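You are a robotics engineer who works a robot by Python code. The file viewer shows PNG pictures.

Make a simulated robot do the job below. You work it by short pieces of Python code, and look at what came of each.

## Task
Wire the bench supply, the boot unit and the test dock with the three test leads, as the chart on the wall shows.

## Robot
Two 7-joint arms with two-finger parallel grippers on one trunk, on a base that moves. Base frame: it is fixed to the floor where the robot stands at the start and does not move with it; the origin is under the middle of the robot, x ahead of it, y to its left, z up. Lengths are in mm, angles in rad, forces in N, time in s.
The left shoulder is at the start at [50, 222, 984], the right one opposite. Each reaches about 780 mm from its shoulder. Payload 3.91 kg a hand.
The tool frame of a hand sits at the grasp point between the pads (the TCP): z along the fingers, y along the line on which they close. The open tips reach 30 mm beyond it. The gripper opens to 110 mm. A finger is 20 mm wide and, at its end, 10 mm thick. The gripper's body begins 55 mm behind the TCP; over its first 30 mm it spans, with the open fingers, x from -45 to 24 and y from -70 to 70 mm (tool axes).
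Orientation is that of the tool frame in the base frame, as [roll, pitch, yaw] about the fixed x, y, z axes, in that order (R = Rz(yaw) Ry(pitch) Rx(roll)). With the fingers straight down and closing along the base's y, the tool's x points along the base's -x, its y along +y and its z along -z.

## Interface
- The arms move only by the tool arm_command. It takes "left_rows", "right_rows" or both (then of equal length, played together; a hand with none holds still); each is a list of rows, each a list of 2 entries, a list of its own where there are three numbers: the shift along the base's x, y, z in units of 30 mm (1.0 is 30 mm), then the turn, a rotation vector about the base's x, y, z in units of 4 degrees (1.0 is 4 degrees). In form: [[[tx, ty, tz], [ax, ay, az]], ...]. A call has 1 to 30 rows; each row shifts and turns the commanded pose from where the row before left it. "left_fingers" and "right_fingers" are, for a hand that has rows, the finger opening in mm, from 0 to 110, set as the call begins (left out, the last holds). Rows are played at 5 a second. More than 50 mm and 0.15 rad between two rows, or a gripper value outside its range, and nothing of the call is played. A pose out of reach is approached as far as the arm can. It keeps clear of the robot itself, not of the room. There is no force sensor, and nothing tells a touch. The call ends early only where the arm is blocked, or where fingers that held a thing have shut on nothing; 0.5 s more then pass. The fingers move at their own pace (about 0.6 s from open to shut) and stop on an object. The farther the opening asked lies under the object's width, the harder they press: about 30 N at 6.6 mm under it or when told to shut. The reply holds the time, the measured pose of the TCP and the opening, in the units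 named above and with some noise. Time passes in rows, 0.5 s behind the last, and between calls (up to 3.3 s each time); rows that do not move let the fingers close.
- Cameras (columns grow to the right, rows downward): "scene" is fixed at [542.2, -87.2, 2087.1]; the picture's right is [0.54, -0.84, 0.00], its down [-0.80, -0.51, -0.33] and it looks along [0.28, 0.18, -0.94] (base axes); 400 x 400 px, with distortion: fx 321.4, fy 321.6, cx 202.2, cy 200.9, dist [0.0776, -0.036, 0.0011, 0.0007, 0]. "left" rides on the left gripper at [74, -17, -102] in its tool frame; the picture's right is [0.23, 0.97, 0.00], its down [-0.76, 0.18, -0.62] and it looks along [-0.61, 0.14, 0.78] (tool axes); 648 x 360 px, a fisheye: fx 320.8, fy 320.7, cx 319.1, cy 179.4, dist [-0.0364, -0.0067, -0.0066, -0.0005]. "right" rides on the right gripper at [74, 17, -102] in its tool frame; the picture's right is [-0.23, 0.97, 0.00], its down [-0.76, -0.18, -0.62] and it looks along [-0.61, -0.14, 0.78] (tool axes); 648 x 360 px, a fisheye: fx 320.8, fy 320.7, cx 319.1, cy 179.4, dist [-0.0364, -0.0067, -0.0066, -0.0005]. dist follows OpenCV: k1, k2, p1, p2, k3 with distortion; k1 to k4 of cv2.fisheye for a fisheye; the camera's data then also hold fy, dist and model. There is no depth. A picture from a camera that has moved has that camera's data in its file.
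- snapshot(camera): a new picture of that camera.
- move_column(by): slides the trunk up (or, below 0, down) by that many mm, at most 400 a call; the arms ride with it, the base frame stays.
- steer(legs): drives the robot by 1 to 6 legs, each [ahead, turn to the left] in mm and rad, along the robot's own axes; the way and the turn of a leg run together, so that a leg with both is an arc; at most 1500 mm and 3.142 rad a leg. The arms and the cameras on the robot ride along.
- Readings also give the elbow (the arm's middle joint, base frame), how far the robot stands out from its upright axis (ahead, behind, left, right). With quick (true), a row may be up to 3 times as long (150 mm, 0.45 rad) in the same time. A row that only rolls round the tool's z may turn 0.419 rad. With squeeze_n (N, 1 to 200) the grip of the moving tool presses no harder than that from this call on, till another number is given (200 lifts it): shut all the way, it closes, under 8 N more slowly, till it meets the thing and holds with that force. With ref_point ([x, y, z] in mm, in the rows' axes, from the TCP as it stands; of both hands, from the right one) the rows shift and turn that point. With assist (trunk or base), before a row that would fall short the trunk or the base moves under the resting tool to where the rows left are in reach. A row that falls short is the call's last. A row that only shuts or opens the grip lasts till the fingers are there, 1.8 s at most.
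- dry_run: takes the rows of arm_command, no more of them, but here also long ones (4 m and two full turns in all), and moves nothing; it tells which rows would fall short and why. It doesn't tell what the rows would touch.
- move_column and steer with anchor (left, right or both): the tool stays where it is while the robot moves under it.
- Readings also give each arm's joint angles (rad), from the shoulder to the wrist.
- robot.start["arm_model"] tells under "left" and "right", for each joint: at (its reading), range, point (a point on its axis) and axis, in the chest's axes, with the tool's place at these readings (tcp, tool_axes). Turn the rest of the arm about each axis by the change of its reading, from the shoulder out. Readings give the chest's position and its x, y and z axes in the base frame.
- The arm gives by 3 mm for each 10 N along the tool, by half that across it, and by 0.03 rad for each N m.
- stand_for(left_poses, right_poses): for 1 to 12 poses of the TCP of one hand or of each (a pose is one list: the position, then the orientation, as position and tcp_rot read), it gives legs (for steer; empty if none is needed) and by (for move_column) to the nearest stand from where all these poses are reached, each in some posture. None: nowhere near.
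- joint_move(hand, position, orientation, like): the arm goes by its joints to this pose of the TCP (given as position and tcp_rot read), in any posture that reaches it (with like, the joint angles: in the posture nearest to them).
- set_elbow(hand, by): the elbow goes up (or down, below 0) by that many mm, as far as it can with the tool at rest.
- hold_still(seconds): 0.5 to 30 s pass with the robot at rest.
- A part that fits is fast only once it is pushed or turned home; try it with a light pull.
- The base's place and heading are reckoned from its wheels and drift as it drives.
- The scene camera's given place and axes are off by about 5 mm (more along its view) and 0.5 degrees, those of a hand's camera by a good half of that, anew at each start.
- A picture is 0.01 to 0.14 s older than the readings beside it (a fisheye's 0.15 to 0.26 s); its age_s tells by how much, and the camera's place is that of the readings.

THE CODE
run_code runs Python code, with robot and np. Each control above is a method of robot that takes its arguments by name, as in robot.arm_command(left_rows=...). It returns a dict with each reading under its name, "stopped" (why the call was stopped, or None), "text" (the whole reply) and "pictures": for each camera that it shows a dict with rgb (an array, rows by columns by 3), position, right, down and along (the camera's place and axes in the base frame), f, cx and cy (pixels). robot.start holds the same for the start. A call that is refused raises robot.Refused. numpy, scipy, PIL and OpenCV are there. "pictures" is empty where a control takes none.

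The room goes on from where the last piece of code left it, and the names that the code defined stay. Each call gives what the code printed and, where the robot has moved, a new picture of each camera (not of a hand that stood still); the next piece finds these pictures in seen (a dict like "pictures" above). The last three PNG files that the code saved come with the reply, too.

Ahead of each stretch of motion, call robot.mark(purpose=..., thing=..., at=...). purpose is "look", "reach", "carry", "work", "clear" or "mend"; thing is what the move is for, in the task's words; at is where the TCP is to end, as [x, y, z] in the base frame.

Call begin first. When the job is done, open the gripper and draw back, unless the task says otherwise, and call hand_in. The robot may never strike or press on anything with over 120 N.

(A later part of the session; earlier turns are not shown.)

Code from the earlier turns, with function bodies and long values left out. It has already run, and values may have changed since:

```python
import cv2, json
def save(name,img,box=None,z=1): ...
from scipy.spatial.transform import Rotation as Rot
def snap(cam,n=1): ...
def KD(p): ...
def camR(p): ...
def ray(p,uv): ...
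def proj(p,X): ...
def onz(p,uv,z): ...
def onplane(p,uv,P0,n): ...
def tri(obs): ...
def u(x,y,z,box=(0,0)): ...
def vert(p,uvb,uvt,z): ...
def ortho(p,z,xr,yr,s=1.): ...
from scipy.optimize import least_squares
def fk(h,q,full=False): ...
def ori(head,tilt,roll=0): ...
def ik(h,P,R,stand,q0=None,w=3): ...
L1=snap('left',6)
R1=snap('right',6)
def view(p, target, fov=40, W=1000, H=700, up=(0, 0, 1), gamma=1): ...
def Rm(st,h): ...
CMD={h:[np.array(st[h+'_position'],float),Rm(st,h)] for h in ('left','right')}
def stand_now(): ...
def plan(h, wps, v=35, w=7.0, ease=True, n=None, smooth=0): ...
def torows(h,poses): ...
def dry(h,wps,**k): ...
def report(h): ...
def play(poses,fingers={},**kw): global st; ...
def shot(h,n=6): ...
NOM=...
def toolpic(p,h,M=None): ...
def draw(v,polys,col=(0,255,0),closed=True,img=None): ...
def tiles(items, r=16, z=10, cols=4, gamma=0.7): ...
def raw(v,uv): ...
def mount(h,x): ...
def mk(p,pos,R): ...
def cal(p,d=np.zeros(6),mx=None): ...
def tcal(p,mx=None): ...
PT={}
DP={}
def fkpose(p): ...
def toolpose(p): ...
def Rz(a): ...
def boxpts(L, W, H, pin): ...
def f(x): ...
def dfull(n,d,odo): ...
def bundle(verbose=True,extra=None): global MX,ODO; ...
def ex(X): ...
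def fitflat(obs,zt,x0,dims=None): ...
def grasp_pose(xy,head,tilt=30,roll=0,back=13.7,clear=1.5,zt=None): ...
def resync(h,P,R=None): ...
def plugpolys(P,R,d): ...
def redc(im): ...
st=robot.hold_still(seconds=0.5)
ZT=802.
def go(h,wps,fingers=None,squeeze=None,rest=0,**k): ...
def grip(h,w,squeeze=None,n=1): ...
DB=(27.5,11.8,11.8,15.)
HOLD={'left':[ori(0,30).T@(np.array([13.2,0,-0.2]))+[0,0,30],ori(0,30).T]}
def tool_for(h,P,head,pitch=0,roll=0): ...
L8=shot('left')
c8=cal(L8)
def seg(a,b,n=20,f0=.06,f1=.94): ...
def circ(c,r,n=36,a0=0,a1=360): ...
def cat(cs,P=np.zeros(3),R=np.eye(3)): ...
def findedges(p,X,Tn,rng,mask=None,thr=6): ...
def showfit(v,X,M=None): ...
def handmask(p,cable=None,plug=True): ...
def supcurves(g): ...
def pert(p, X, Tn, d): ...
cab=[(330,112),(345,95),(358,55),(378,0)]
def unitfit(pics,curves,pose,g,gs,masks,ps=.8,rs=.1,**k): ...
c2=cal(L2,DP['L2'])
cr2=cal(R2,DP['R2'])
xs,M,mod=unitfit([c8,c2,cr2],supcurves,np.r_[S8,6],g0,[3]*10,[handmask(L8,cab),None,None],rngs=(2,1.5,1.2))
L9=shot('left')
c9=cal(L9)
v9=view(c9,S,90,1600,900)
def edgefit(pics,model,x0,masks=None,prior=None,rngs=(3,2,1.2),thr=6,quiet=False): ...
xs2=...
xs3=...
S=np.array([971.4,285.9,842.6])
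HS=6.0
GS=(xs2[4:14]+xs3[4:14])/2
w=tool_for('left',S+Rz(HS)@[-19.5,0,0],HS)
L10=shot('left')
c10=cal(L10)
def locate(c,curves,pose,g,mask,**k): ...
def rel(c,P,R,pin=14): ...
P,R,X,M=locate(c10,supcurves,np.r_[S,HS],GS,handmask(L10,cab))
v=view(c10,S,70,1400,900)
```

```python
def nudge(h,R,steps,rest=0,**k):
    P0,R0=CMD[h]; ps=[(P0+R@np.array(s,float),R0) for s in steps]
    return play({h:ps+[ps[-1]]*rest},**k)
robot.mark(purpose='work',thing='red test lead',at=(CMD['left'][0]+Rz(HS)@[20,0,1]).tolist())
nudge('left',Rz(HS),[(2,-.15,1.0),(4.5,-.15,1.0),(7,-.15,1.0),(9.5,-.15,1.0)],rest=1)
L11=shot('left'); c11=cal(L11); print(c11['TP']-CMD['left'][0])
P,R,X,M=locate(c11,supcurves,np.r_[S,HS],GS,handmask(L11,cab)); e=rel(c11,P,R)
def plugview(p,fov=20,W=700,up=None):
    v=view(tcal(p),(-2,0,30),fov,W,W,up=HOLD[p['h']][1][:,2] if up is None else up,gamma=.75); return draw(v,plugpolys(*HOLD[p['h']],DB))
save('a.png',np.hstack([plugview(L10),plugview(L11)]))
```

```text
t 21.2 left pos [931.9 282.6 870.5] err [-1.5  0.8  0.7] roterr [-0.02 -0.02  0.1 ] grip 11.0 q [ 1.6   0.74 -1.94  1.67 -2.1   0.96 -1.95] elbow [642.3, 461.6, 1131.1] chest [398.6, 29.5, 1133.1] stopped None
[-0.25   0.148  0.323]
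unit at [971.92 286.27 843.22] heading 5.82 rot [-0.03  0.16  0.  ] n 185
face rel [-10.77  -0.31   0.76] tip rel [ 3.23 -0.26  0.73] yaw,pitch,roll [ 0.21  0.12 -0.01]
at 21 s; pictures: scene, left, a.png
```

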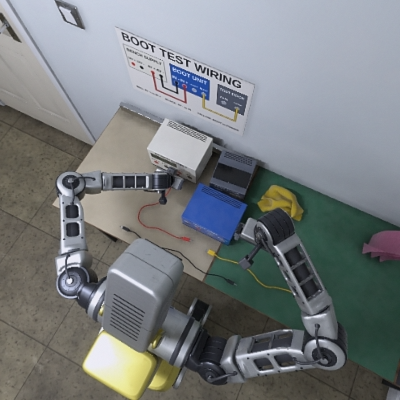

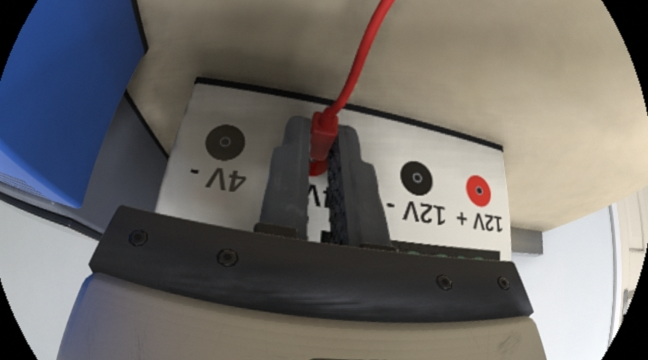

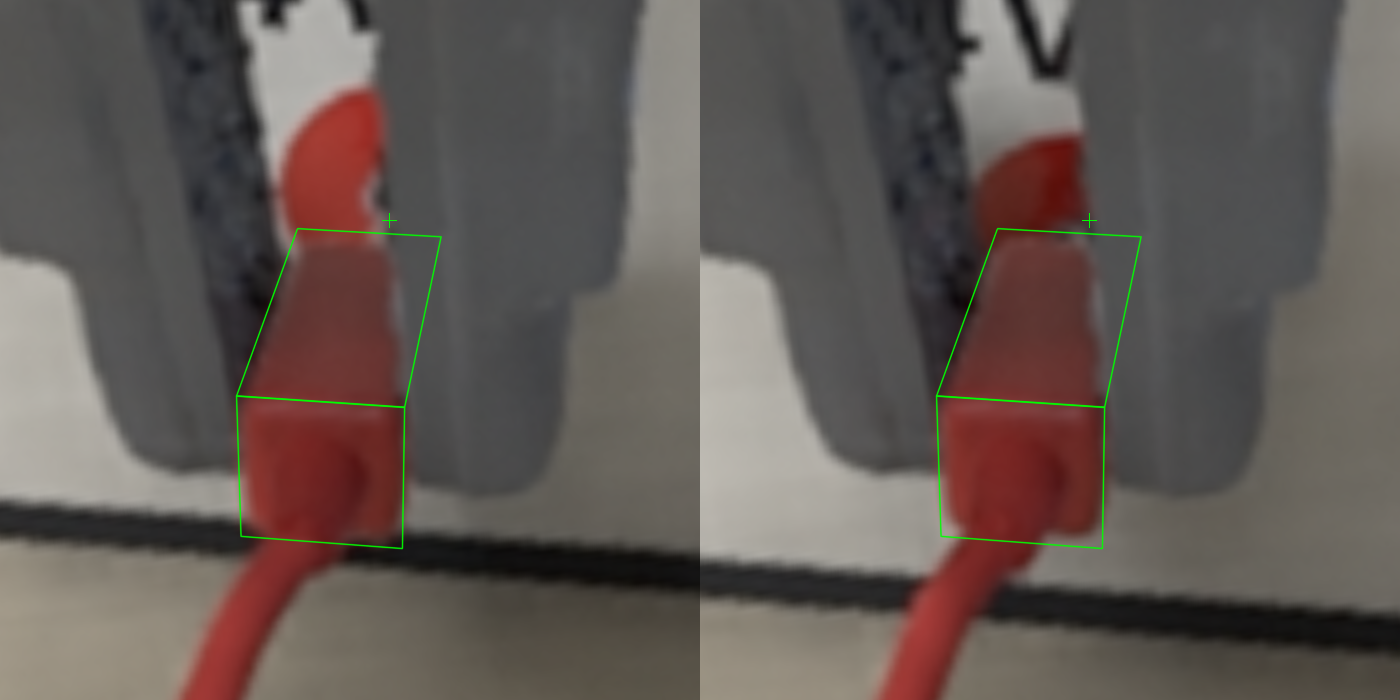

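```python
nudge('left',Rz(HS),[(2.5,0,-.2),(5,0,-.4)],rest=2)
L12=shot('left'); c12=cal(L12); print(c12['TP']-CMD['left'][0])
P,R,X,M=locate(c12,supcurves,np.r_[P,HS],GS,handmask(L12,cab),rngs=(5,3,1.2)); e=rel(c12,P,R)
save('a.png',np.hstack([plugview(L11),plugview(L12)]))
```

```text
t 22.1 left pos [936.1 282.5 868.6] err [-2.3  0.2 -0.8] roterr [-0.22  0.36 -0.11] grip 11.0 q [ 1.6   0.73 -1.94  1.65 -2.08  0.96 -1.97] elbow [647.4, 462.1, 1131.5] chest [397.5, 29.5, 1133.4] stopped None
[-1.867  0.035 -0.15 ]
unit at [971.13 286.1  841.99] heading 5.86 rot [0.03 0.08 0.  ] n 195
face rel [-6.78 -0.27  0.89] tip rel [ 7.22 -0.25  0.78] yaw,pitch,roll [ 0.07  0.45 -0.12]
at 22 s; pictures: scene, a.png
```

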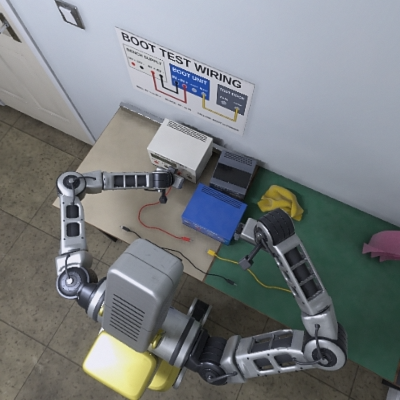

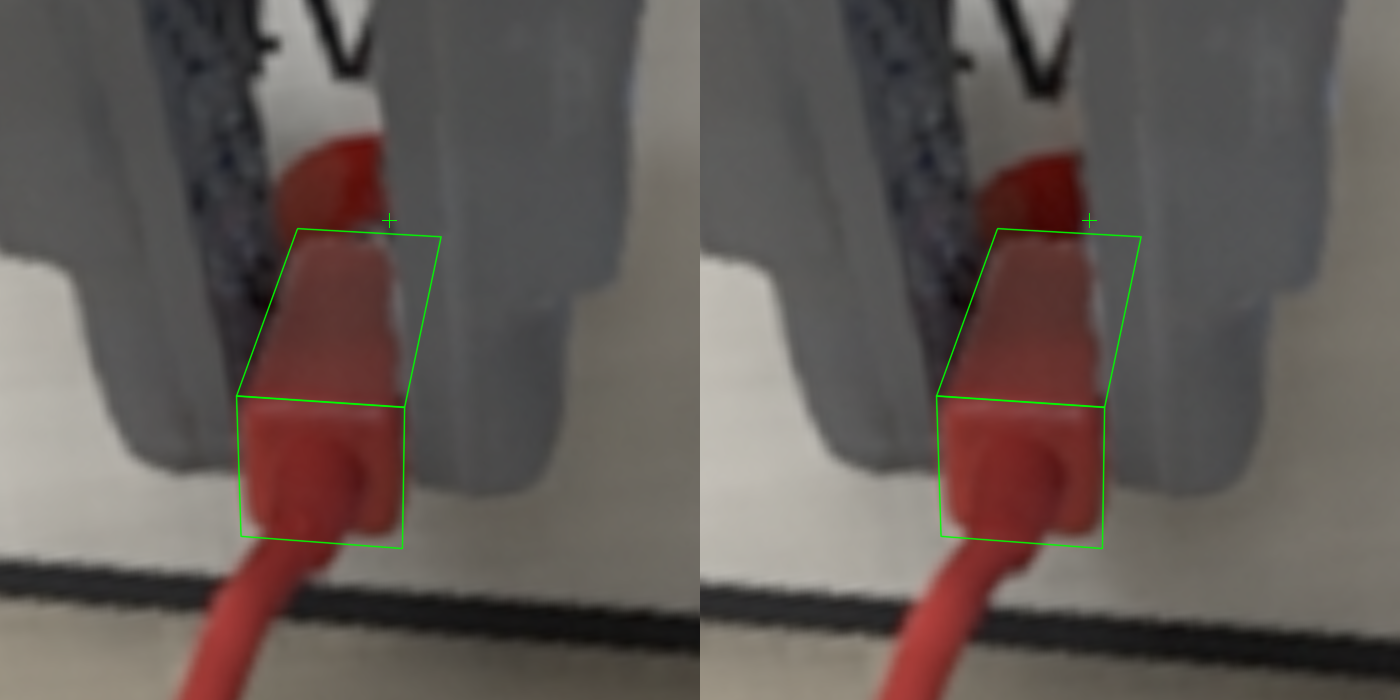

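```python
nudge('left',Rz(HS),[(3,0,0),(6,0,0),(8.5,0,0),(10,0,0)],rest=2)
L13=shot('left'); c13=cal(L13); print(c13['TP']-CMD['left'][0])
P,R,X,M=locate(c13,supcurves,np.r_[P,HS],GS,handmask(L13,cab),rngs=(5,3,1.2)); e=rel(c13,P,R)
save('a.png',np.hstack([plugview(L12),plugview(L13)]))
```

```text
t 23.4 left pos [942.7 282.6 869.4] err [-5.6 -0.7  0. ] roterr [-0.12  0.83 -0.08] grip 11.0 q [ 1.6   0.71 -1.93  1.61 -2.06  0.96 -2.  ] elbow [649.8, 453.6, 1129.1] chest [397.5, 29.3, 1133.6] stopped None
[-5.561 -0.394  0.412]
unit at [971.79 286.28 842.29] heading 5.87 rot [0.   0.09 0.  ] n 208
face rel [-1.37 -0.33  0.93] tip rel [12.63 -0.3   0.71] yaw,pitch,roll [0.09 0.9  0.01]
at 23 s; pictures: scene, left, a.png
```

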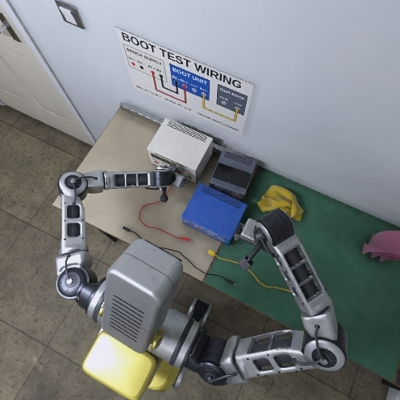

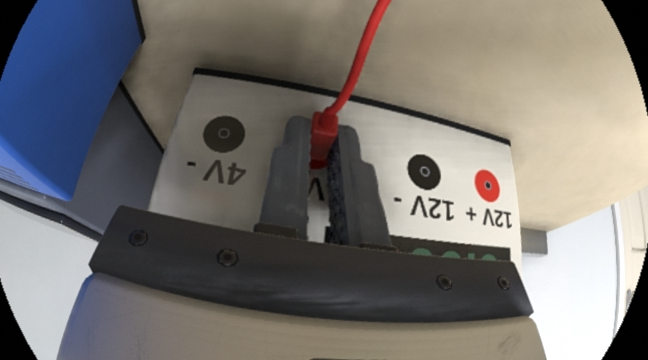

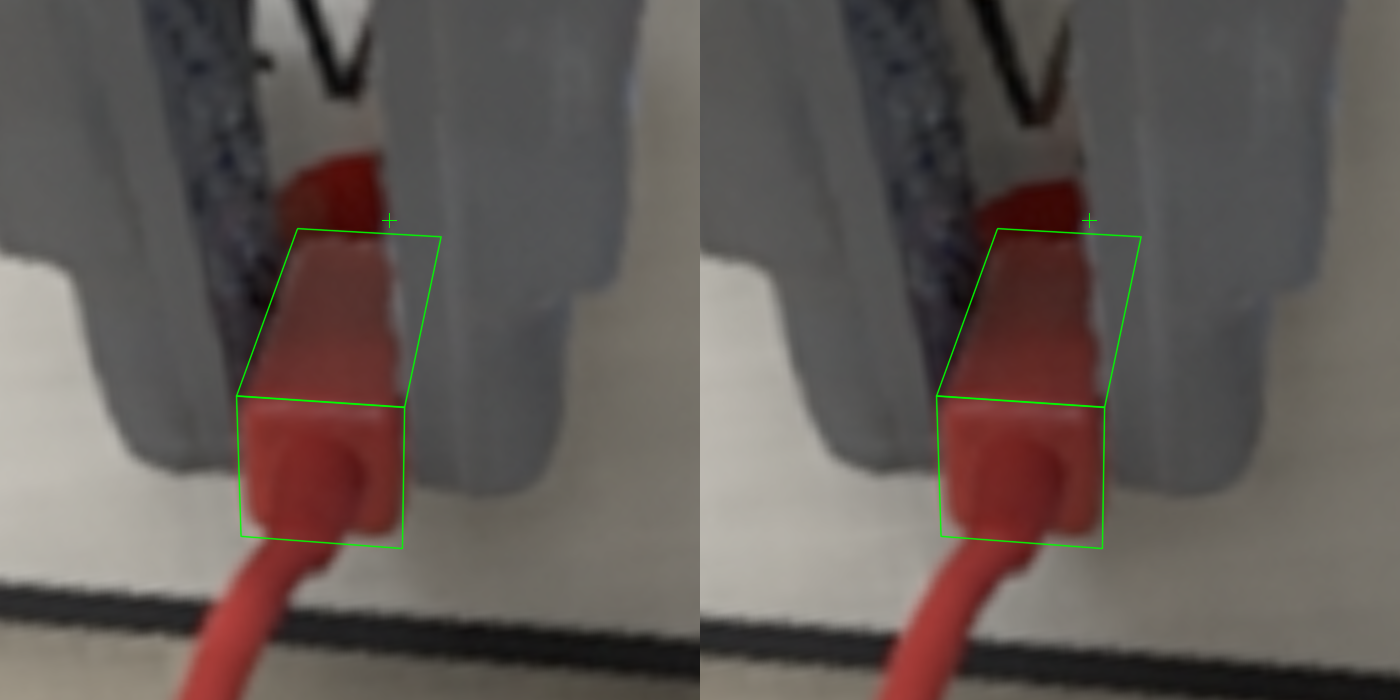

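```python
nudge('left',Rz(HS),[(2.5,0,0)],rest=2)
L14=shot('left'); c14=cal(L14); print(c14['TP']-CMD['left'][0])
P,R,X,M=locate(c14,supcurves,np.r_[P,HS],GS,handmask(L14,cab),rngs=(5,3,1.2)); e=rel(c14,P,R)
save('a.png',np.hstack([plugview(L13),plugview(L14)]))
save('b.png',128+3*(L14['rgb']-L13['rgb']),None,2)
```

```text
t 24.1 left pos [942.9 282.5 869.6] err [-7.9 -1.1  0.2] roterr [0.01 1.13 0.12] grip 11.0 q [ 1.6   0.71 -1.93  1.61 -2.05  0.96 -2.  ] elbow [650.7, 453.0, 1131.7] chest [397.0, 29.4, 1133.5] stopped None
[-7.494 -1.435  1.014]
unit at [972.11 285.62 842.73] heading 5.92 rot [-0.07  0.05  0.  ] n 207
face rel [-1.31 -0.33  0.93] tip rel [12.68 -0.29  0.64] yaw,pitch,roll [0.17 1.2  0.1 ]
at 24 s; pictures: scene, a.png, b.png
```

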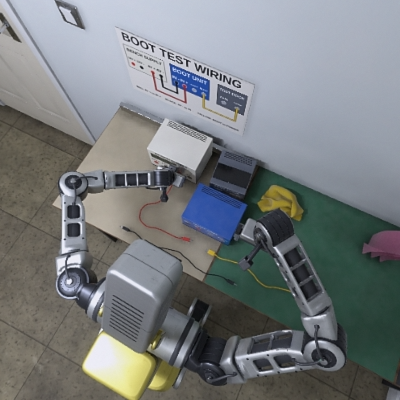

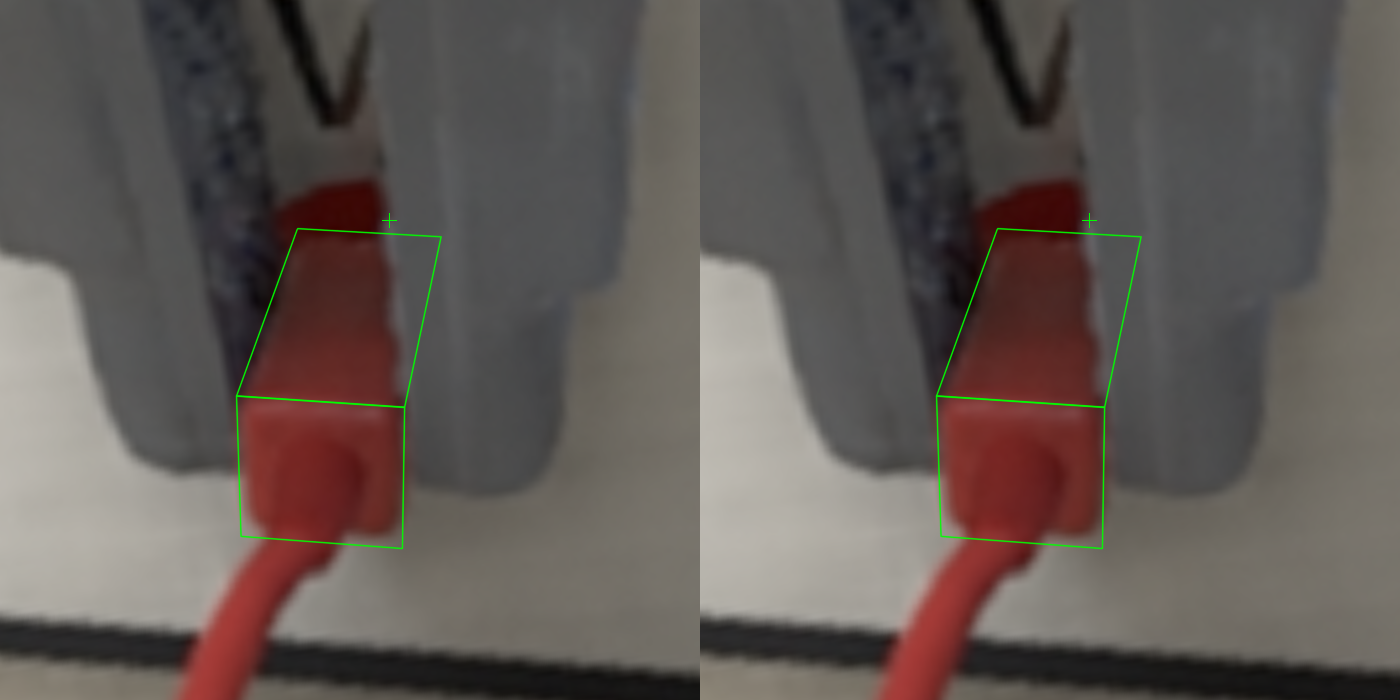

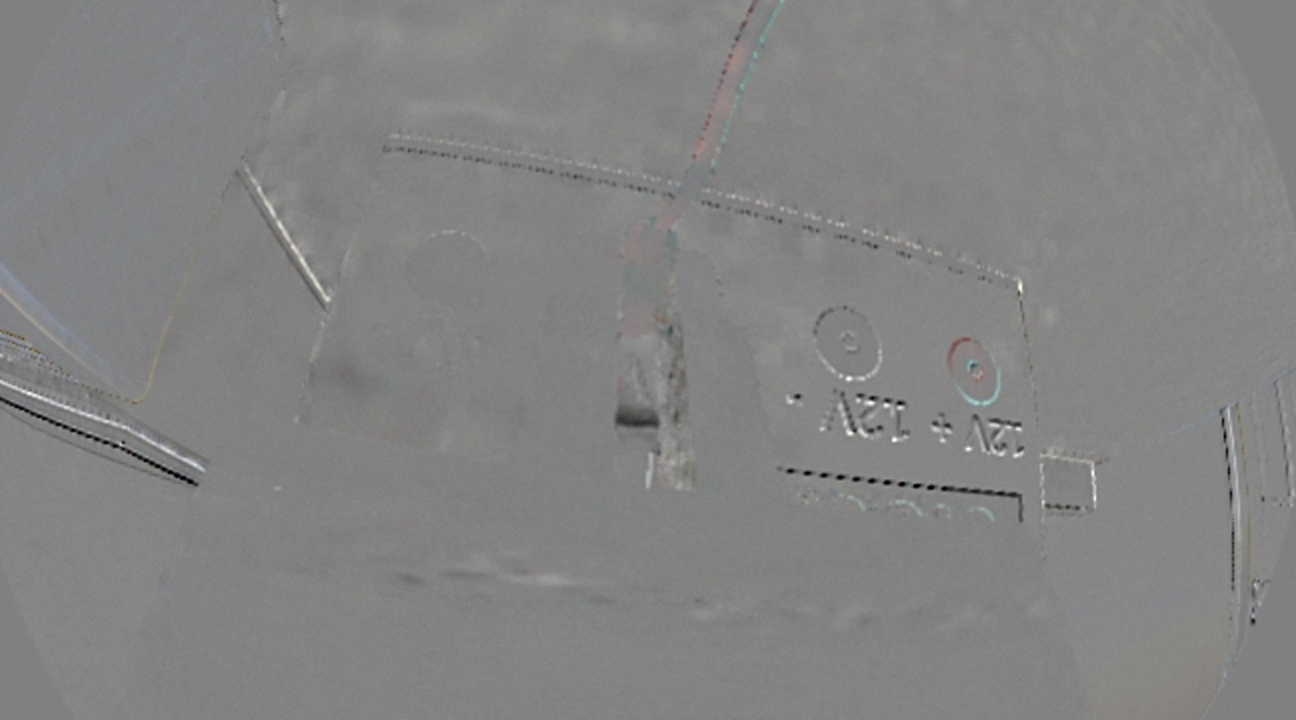

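```python
nudge('left',Rz(HS),[(-5,0,0),(-9,0,0),(-10.5,0,0)],rest=2)
L15=shot('left'); c15=cal(L15); print(c15['TP']-CMD['left'][0])
P,R,X,M=locate(c15,supcurves,np.r_[P,HS],GS,handmask(L15,cab),rngs=(5,3,1.2)); e=rel(c15,P,R)
save('a.png',np.hstack([plugview(L14),plugview(L15)]))
```

```text
t 25.7 left pos [942.3 282.7 868.9] err [ 1.9  0.2 -0.5] roterr [-0.16 -0.16 -0.17] grip 11.0 q [ 1.59  0.72 -1.93  1.64 -2.09  0.95 -1.97] elbow [647.2, 461.5, 1133.3] chest [398.0, 30.7, 1133.2] stopped None
[2.15  0.39  0.129]
unit at [971.8  286.11 842.61] heading 5.71 rot [0.09 0.18 0.  ] n 206
face rel [-1.19 -0.3   0.77] tip rel [12.81 -0.26  0.75] yaw,pitch,roll [ 0.18  0.08 -0.08]
at 26 s; pictures: scene, a.png
```

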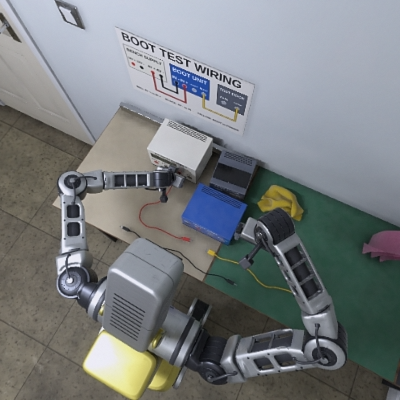

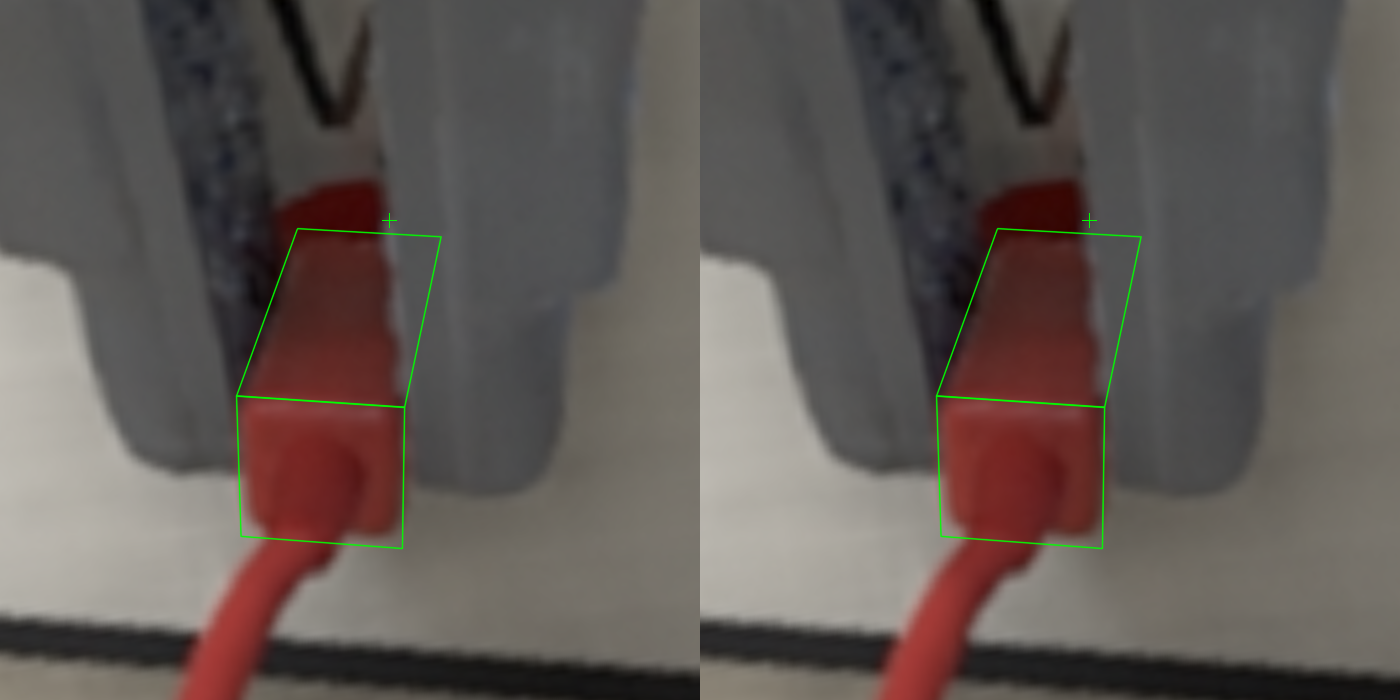

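```python
SUP=(np.array([971.8,286.1,842.6]),5.85)
t=tcal(L9)
for uv in [(121,205),(515,262),(89,266),(533,313)]: print(onplane(t,np.array(uv,float),(22,0,0),(1,0,0)))
for uv in [(88,277),(533,322),(58,357)]: print('housing',onplane(t,np.array(uv,float),(22,0,0),(1,0,0)),onplane(t,np.array(uv,float),(18,0,0),(1,0,0)))
c1=cal(L1,DP['L1']); cr1=cal(R1,DP['R1'])
def topview(p,z,xr,yr,s=3):
    o=np.clip(ortho(p,z,xr,yr,s),0,255).astype(np.uint8).copy()
    for x in range(int(np.ceil(xr[0]/50))*50,int(xr[1]),50):
        yy=int((xr[1]-x)*s); cv2.line(o,(0,yy),(12,yy),(255,255,0)); cv2.putText(o,str(x),(13,yy+4),0,.45,(255,255,0))
    for y in range(int(np.ceil(yr[0]/50))*50,int(yr[1]),50):
        xx=int((yr[1]-y)*s); cv2.line(o,(xx,0),(xx,12),(255,0,255)); cv2.putText(o,str(y),(xx-10,26),0,.45,(255,0,255))
    return o
save('a.png',topview(c1,808,(620,830),(-50,420)))
S3=snap('scene',6); save('b.png',topview(S3,808,(600,1000),(-200,500),2))
q=st['left_joint angles']
for tl in (15,22,30):
    for n,P,hd,r in [('redR',(751,113,808),-76,7),('IN+',(794,88,842),6,0),('blkR',(700,-120,808),-85,0)]:
        R=ori(hd,tl,r); qq,e,m,el=ik('left',np.array(P)-30*R[:,2],R,stand_now(),q); print(tl,n,qq.round(2),round(e,1),round(m,2),el.round(),R[:,2])
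```

```text
[ 22.    -53.848 -53.713]
[ 22.     55.856 -53.93 ]
[ 22.    -53.866 -72.614]
[ 22.     54.759 -72.686]
housing [ 22.    -52.913 -75.229] [ 18.    -55.485 -73.321]
housing [ 22.     53.357 -75.582] [ 18.     58.556 -73.701]
housing [ 22.    -53.335 -95.048] [ 18.    -55.937 -94.59 ]
15 redR [ 1.64  0.55 -2.08  2.12 -1.98  0.91 -2.86] 0.1 0.14 [ 677.  420. 1143.] [ 0.177 -0.223 -0.959]
15 IN+ [ 1.6   0.32 -1.87  1.94 -1.92  1.32 -1.43] 0.0 0.57 [ 709.  358. 1134.] [ 0.257  0.027 -0.966]
15 blkR [ 1.42 -0.15 -1.82  1.63 -1.81  1.1  -2.87] 0.1 0.13 [ 720.  217. 1085.] [ 0.023 -0.258 -0.966]
22 redR [ 1.66  0.63 -2.14  2.16 -2.06  0.75 -2.86] 0.1 0.14 [ 664.  439. 1144.] [ 0.2   -0.336 -0.92 ]
22 IN+ [ 1.61  0.31 -1.91  2.02 -2.07  1.34 -1.29] 0.0 0.49 [ 710.  353. 1137.] [ 0.373  0.039 -0.927]
22 blkR [ 1.45 -0.08 -1.87  1.71 -1.86  0.94 -2.82] 0.1 0.18 [ 723.  238. 1091.] [ 0.033 -0.373 -0.927]
30 redR [ 1.68  0.7  -2.23  2.17 -2.17  0.55 -2.84] 0.1 0.17 [ 650.  455. 1147.] [ 0.223 -0.46  -0.86 ]
30 IN+ [ 1.62  0.27 -1.99  2.09 -2.24  1.38 -1.14] 0.0 0.43 [ 714.  342. 1141.] [ 0.497  0.052 -0.866]
30 blkR [ 1.49 -0.03 -1.96  1.79 -1.96  0.72 -2.72] 0.1 0.28 [ 725.  257. 1103.] [ 0.044 -0.498 -0.866]
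at 26 s; pictures: a.png, b.png
```

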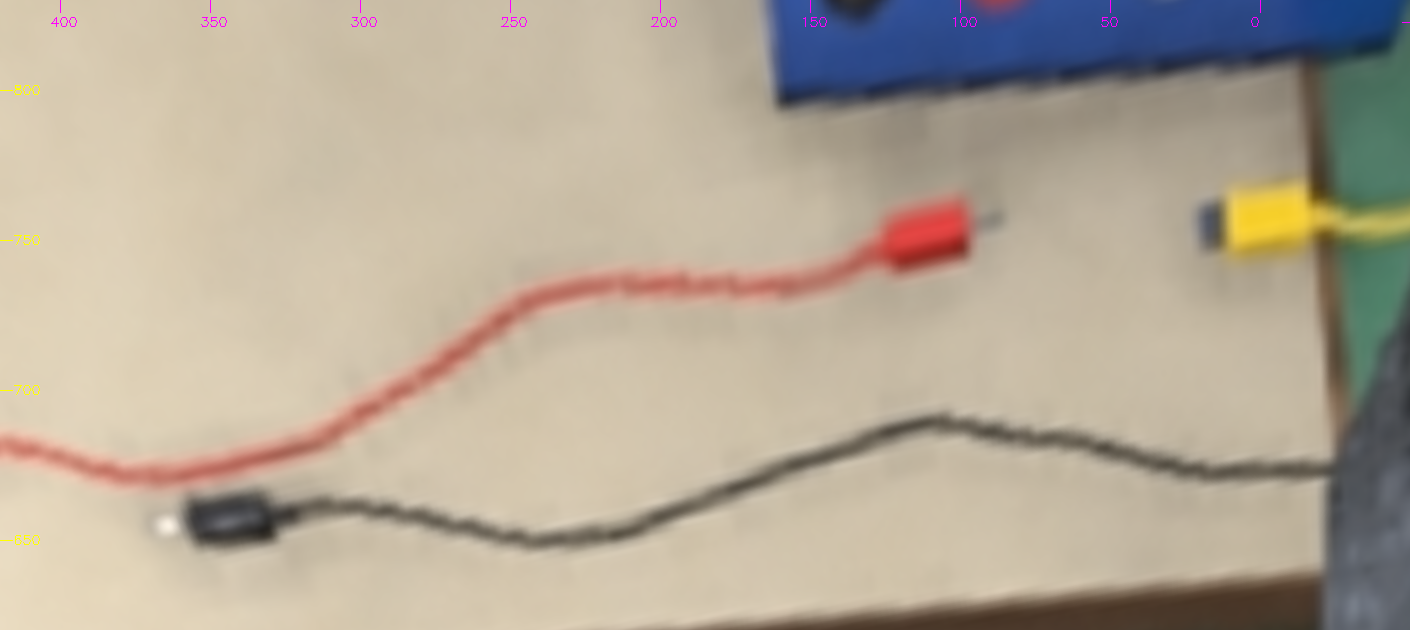

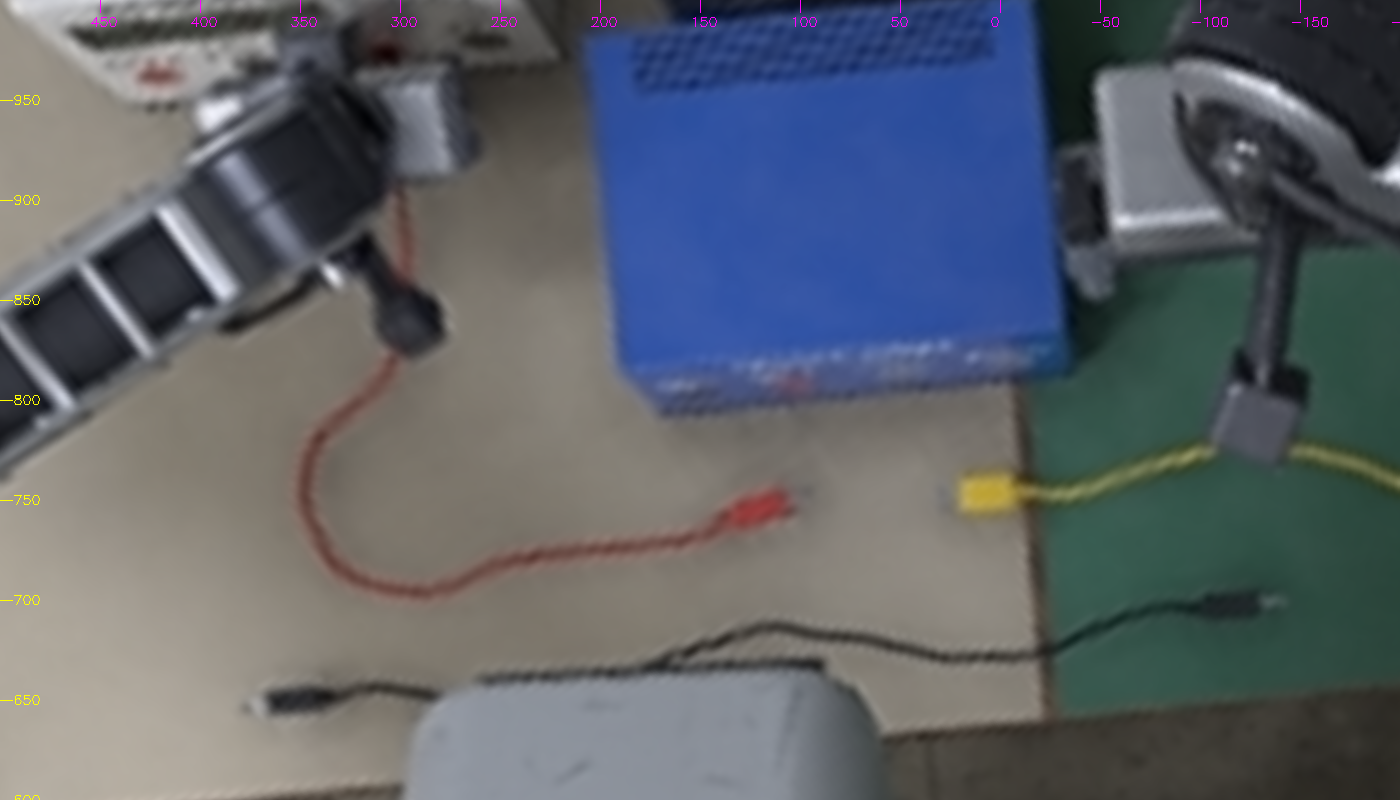

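```python
resync('left',CMD['left'][0]+[0,0.3,0])
T,R=grasp_pose((755,97.5),-73,26,5,back=14,clear=2.2)
P0,R0_=CMD['left']
wps=[(P0+[-22,-2,34],R0_),((820,275,925),ori(-15,28,1)),((745,200,905),ori(-52,26,4)),(T+[-5,4,32],R)]
dry('left',wps)
robot.mark(purpose='clear',thing='red test lead',at=wps[0][0].tolist())
grip('left',27)
robot.mark(purpose='reach',thing='red test lead',at=T.tolist())
go('left',wps,smooth=1.0,rest=2,v=32)
L16=shot('left'); c16=cal(L16); print(c16['TP']-CMD['left'][0])
v=view(c16,(751,111,808),24,1000,1000); save('a.png',draw(v,plugpolys(np.array([755,97.5,808]),Rz(-73),DB)))
```

```text
every row is in reach
t 26.3 left pos [940.1 283.7 868.8] err [-0.3  0.9 -0.6] roterr [-0.16 -0.16 -0.17] grip 26.7 q [ 1.59  0.73 -1.93  1.64 -2.09  0.96 -1.97] elbow [645.1, 459.7, 1131.5] chest [397.6, 30.8, 1133.3] stopped None
t 29.6 left pos [737.8 129.3 867.9] err [-2.   2.5  0.5] roterr [-0.03  0.33 -0.1 ] grip 26.7 q [ 1.66  0.76 -2.04  2.23 -1.97  0.78 -2.92] elbow [637.4, 468.2, 1144.2] chest [397.6, 30.8, 1133.7] stopped None
[-1.543  2.173  0.86 ]
at 30 s; pictures: scene, left, a.png
```

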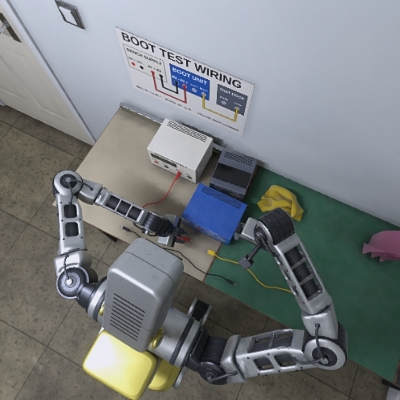

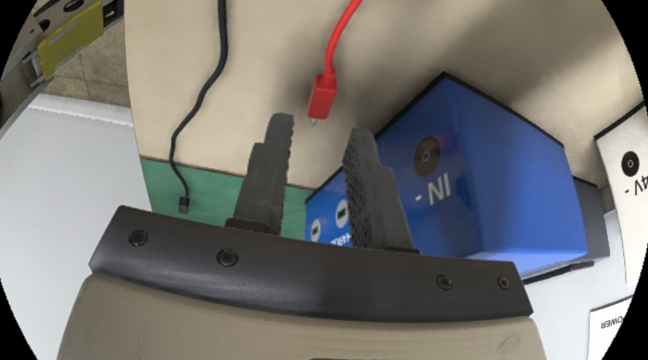

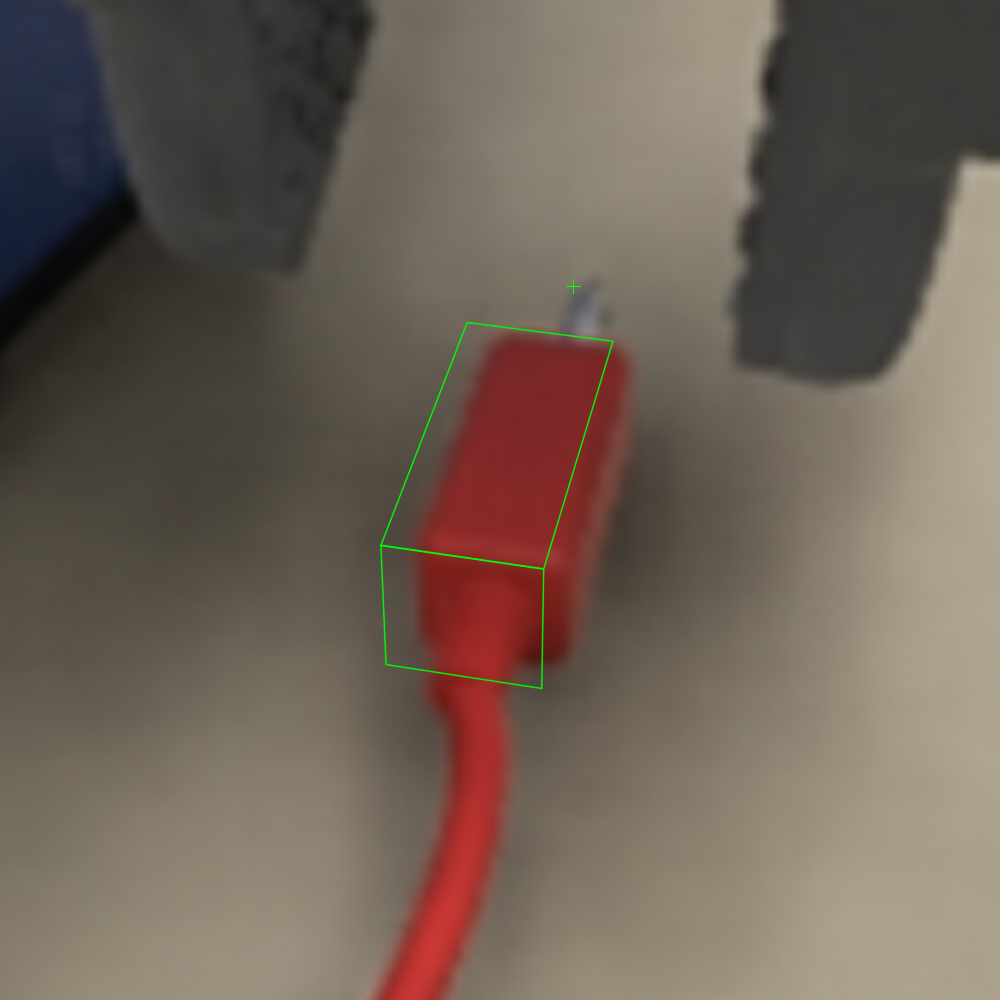

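```python
pk={k:raw(v,a) for k,a in dict(TFL=(494,332),TFR=(628,349),TBL=(419,532),TBR=(570,553),pin=(596,283),BBR=(568,666)).items()}
x=fitflat([(c16,k,a) for k,a in pk.items()],ZT,[755,97,-73])
A=onz(c16,np.array([443,71.]),ZT);Bq=onz(c16,np.array([305,199.5]),ZT);Cq=onz(c16,np.array([378,128.]),ZT);print(A,Bq,Cq)
T,R=grasp_pose(x[:2],x[2],26,5,back=13.5,clear=2.0)
def handpts(w):
    pts=[]
    def box(xr,yr,zr,n=8):
        pts.extend([(a,b,c) for a in np.linspace(*xr,n) for b in np.linspace(*yr,n) for c in np.linspace(*zr,n)])
    box((-45,24),(-max(56,w/2+16),max(56,w/2+16)),(-110,-53),14); nb=len(pts)
    for s in (1,-1): box((-10,10),(s*w/2,s*(w/2+10)),(6,30),4); box((-10,10),(s*w/2,s*(w/2+16)),(-53,6),5)
    return np.array(pts[:nb]),np.array(pts[nb:])
def boxdist(X,P,hd,xr,yr,zr):
    q=(X-P)@Rz(hd); lo=np.array([xr[0],yr[0],zr[0]]);hi=np.array([xr[1],yr[1],zr[1]])
    d=np.maximum(lo-q,q-hi); return (np.linalg.norm(np.maximum(d,0),axis=1)+np.minimum(d.max(1),0)).min()
UN={'boot':(np.array([800.,161.5,802]),5.6,(0,160),(-209,0),(0,97)),'sup':(np.r_[SUP[0][:2],802],5.85,(0,160),(-76.5,140.5),(0,137))}
def room(h,T,R,w):
    b,f=handpts(w); cam=NOM[h]['position']+camR(NOM[h])@np.array([0,0,-12.])+np.array([(a,b_,c) for a in(-18,18) for b_ in(-18,18) for c in(-16,16)])@camR(NOM[h]).T
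    return {k:[round(float(boxdist(X@R.T+T,*UN[k])),1) for X in (b,f,cam)] for k in UN},'lowest',round(float((f@R.T+T)[:,2].min()-ZT),1)
print(room('left',T,R,27),T-c16['TP'])
```

```text
fit [753.369  96.895 -72.857  24.85   10.993  11.201  16.285] res [ 0.1  0.  -0.1 -0.  -0.1  0.   0.  -0.   0.   0.   0.1 -0. ]
[798.181 159.367 802.   ] [815.888 -45.835 802.   ] [801.308  94.412 802.   ]
({'boot': [10.2, 29.1, 107.3], 'sup': [200.4, 221.8, 266.4]}, 'lowest', -0.0) [  4.997  -7.281 -33.06 ]
at 30 s; pictures: none, as the robot has not moved
```

```python
resync('left',c16['TP'],c16['TR'])
robot.mark(purpose='reach',thing='red test lead',at=T.tolist())
go('left',[(T+[0,0,12],R),(T,R)],v=14)
grip('left',0)
L17=shot('left'); c17=cal(L17); print(c17['TP']-CMD['left'][0])
def sethold(h,tilt,back,dz):
    HOLD[h]=[ori(0,tilt).T@np.array([back,0,dz])+[0,0,30],ori(0,tilt).T]
sethold('left',26,13.5,5.9-2-4.4)
save('a.png',plugview(L17,22,1000))
```

```text
t 30.8 left pos [743.7 119.3 834.7] err [ 0.4 -2.4 -0.5] roterr [-0.13 -0.44 -0.24] grip 26.6 q [ 1.56  0.7  -2.05  2.17 -2.1   0.75 -2.87] elbow [649.4, 452.8, 1121.6] chest [397.6, 30.8, 1133.7] stopped None
t 31.4 left pos [743.6 119.2 835.2] err [ 0.3 -2.5 -0. ] roterr [-0.18 -0.45 -0.24] grip 10.9 q [ 1.56  0.7  -2.05  2.17 -2.1   0.75 -2.87] elbow [653.7, 455.5, 1122.0] chest [397.6, 30.8, 1133.7] stopped None
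[ 1.07  -2.354 -0.253]
at 31 s; pictures: scene, left, a.png
```

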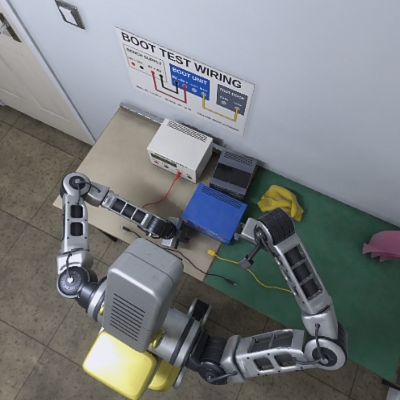

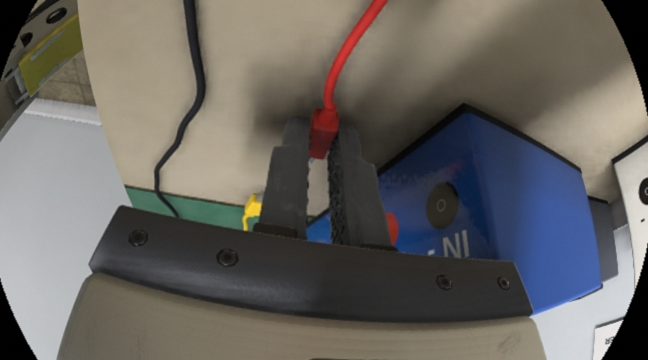

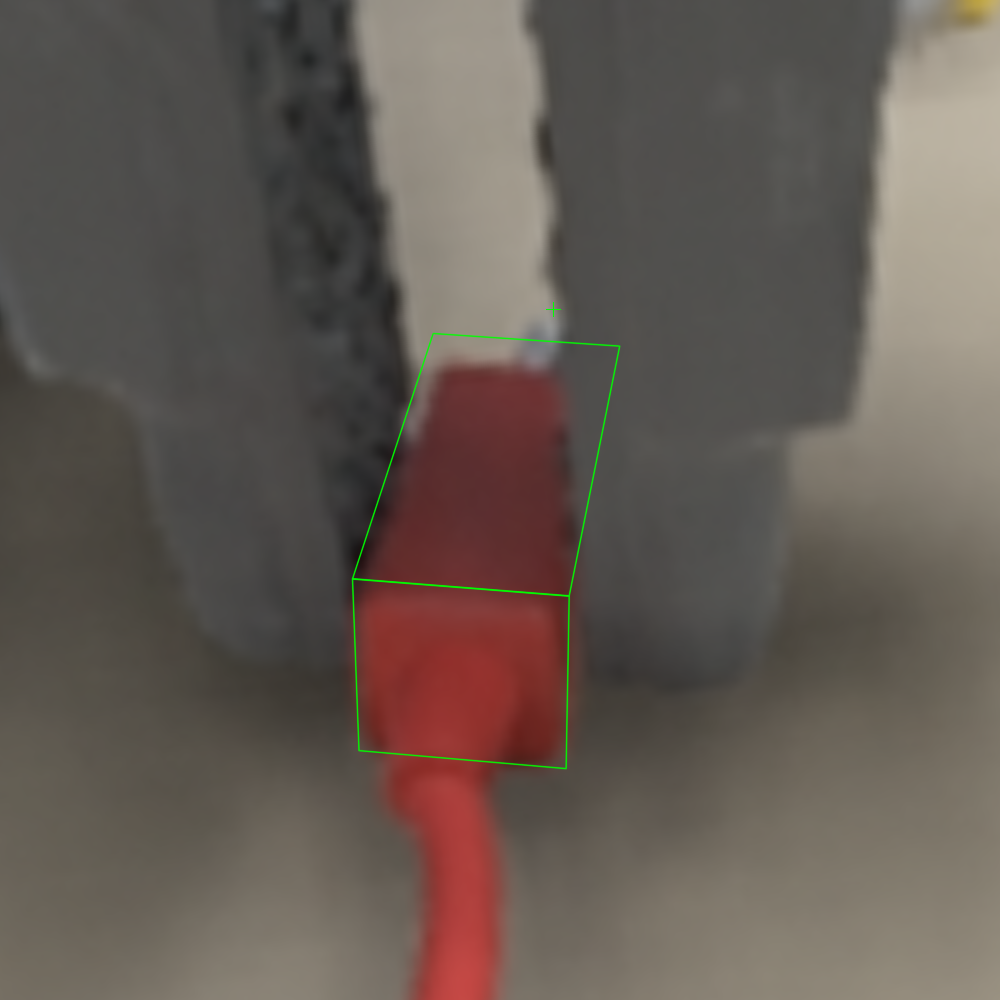

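```python
sethold('left',26,12.9,-0.9)
ZG=c17['TP'][2]
SB=np.array([805.5,88.5,842.3]);HB=5.3
w=tool_for('left',SB+Rz(HB)@[-26,0,4],HB)
wps=[(CMD['left'][0]+[-4,0,30],CMD['left'][1]),tool_for('left',(757,95,858),-42,0,3),w]
ps=plan('left',wps,smooth=.8,v=20)
print([room('left',p,r,11)[0]['boot'] for p,r in ps])
robot.mark(purpose='carry',thing='red test lead',at=w[0].tolist())
go('left',wps,smooth=.8,v=20,rest=2)
L18=shot('left'); c18=cal(L18); print(c18['TP']-CMD['left'][0])
v18=view(c18,SB+[0,-20,0],85,1600,900); save('a.png',draw(v18,[[PT[k]+[-1.5,0,1]] for k in ['IN-','IN+','CH','BOOT']]))
save('b.png',plugview(L18,22,1000))
```

```text
[[14.4, 38.2, 109.5], [22.6, 40.4, 114.7], [32.1, 41.0, 124.3], [39.0, 41.0, 132.4], [45.8, 40.6, 140.5], [52.3, 40.5, 148.5], [55.7, 39.4, 154.2], [55.9, 37.4, 157.5], [55.5, 35.5, 160.8], [55.1, 34.0, 163.7], [54.7, 32.8, 165.5], [54.7, 32.1, 166.0], [55.3, 31.6, 161.5], [55.8, 31.5, 158.7]]
t 34.7 left pos [755.5  83.4 873.8] err [ 1.8 -0.3 -0.4] roterr [0.18 0.06 0.15] grip 10.9 q [ 1.4   0.33 -1.76  2.14 -2.27  1.59 -1.28] elbow [703.0, 358.1, 1081.4] chest [397.5, 29.6, 1134.0] stopped None
[ 2.244 -0.49  -0.537]
at 35 s; pictures: scene, left, a.png, b.png
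```

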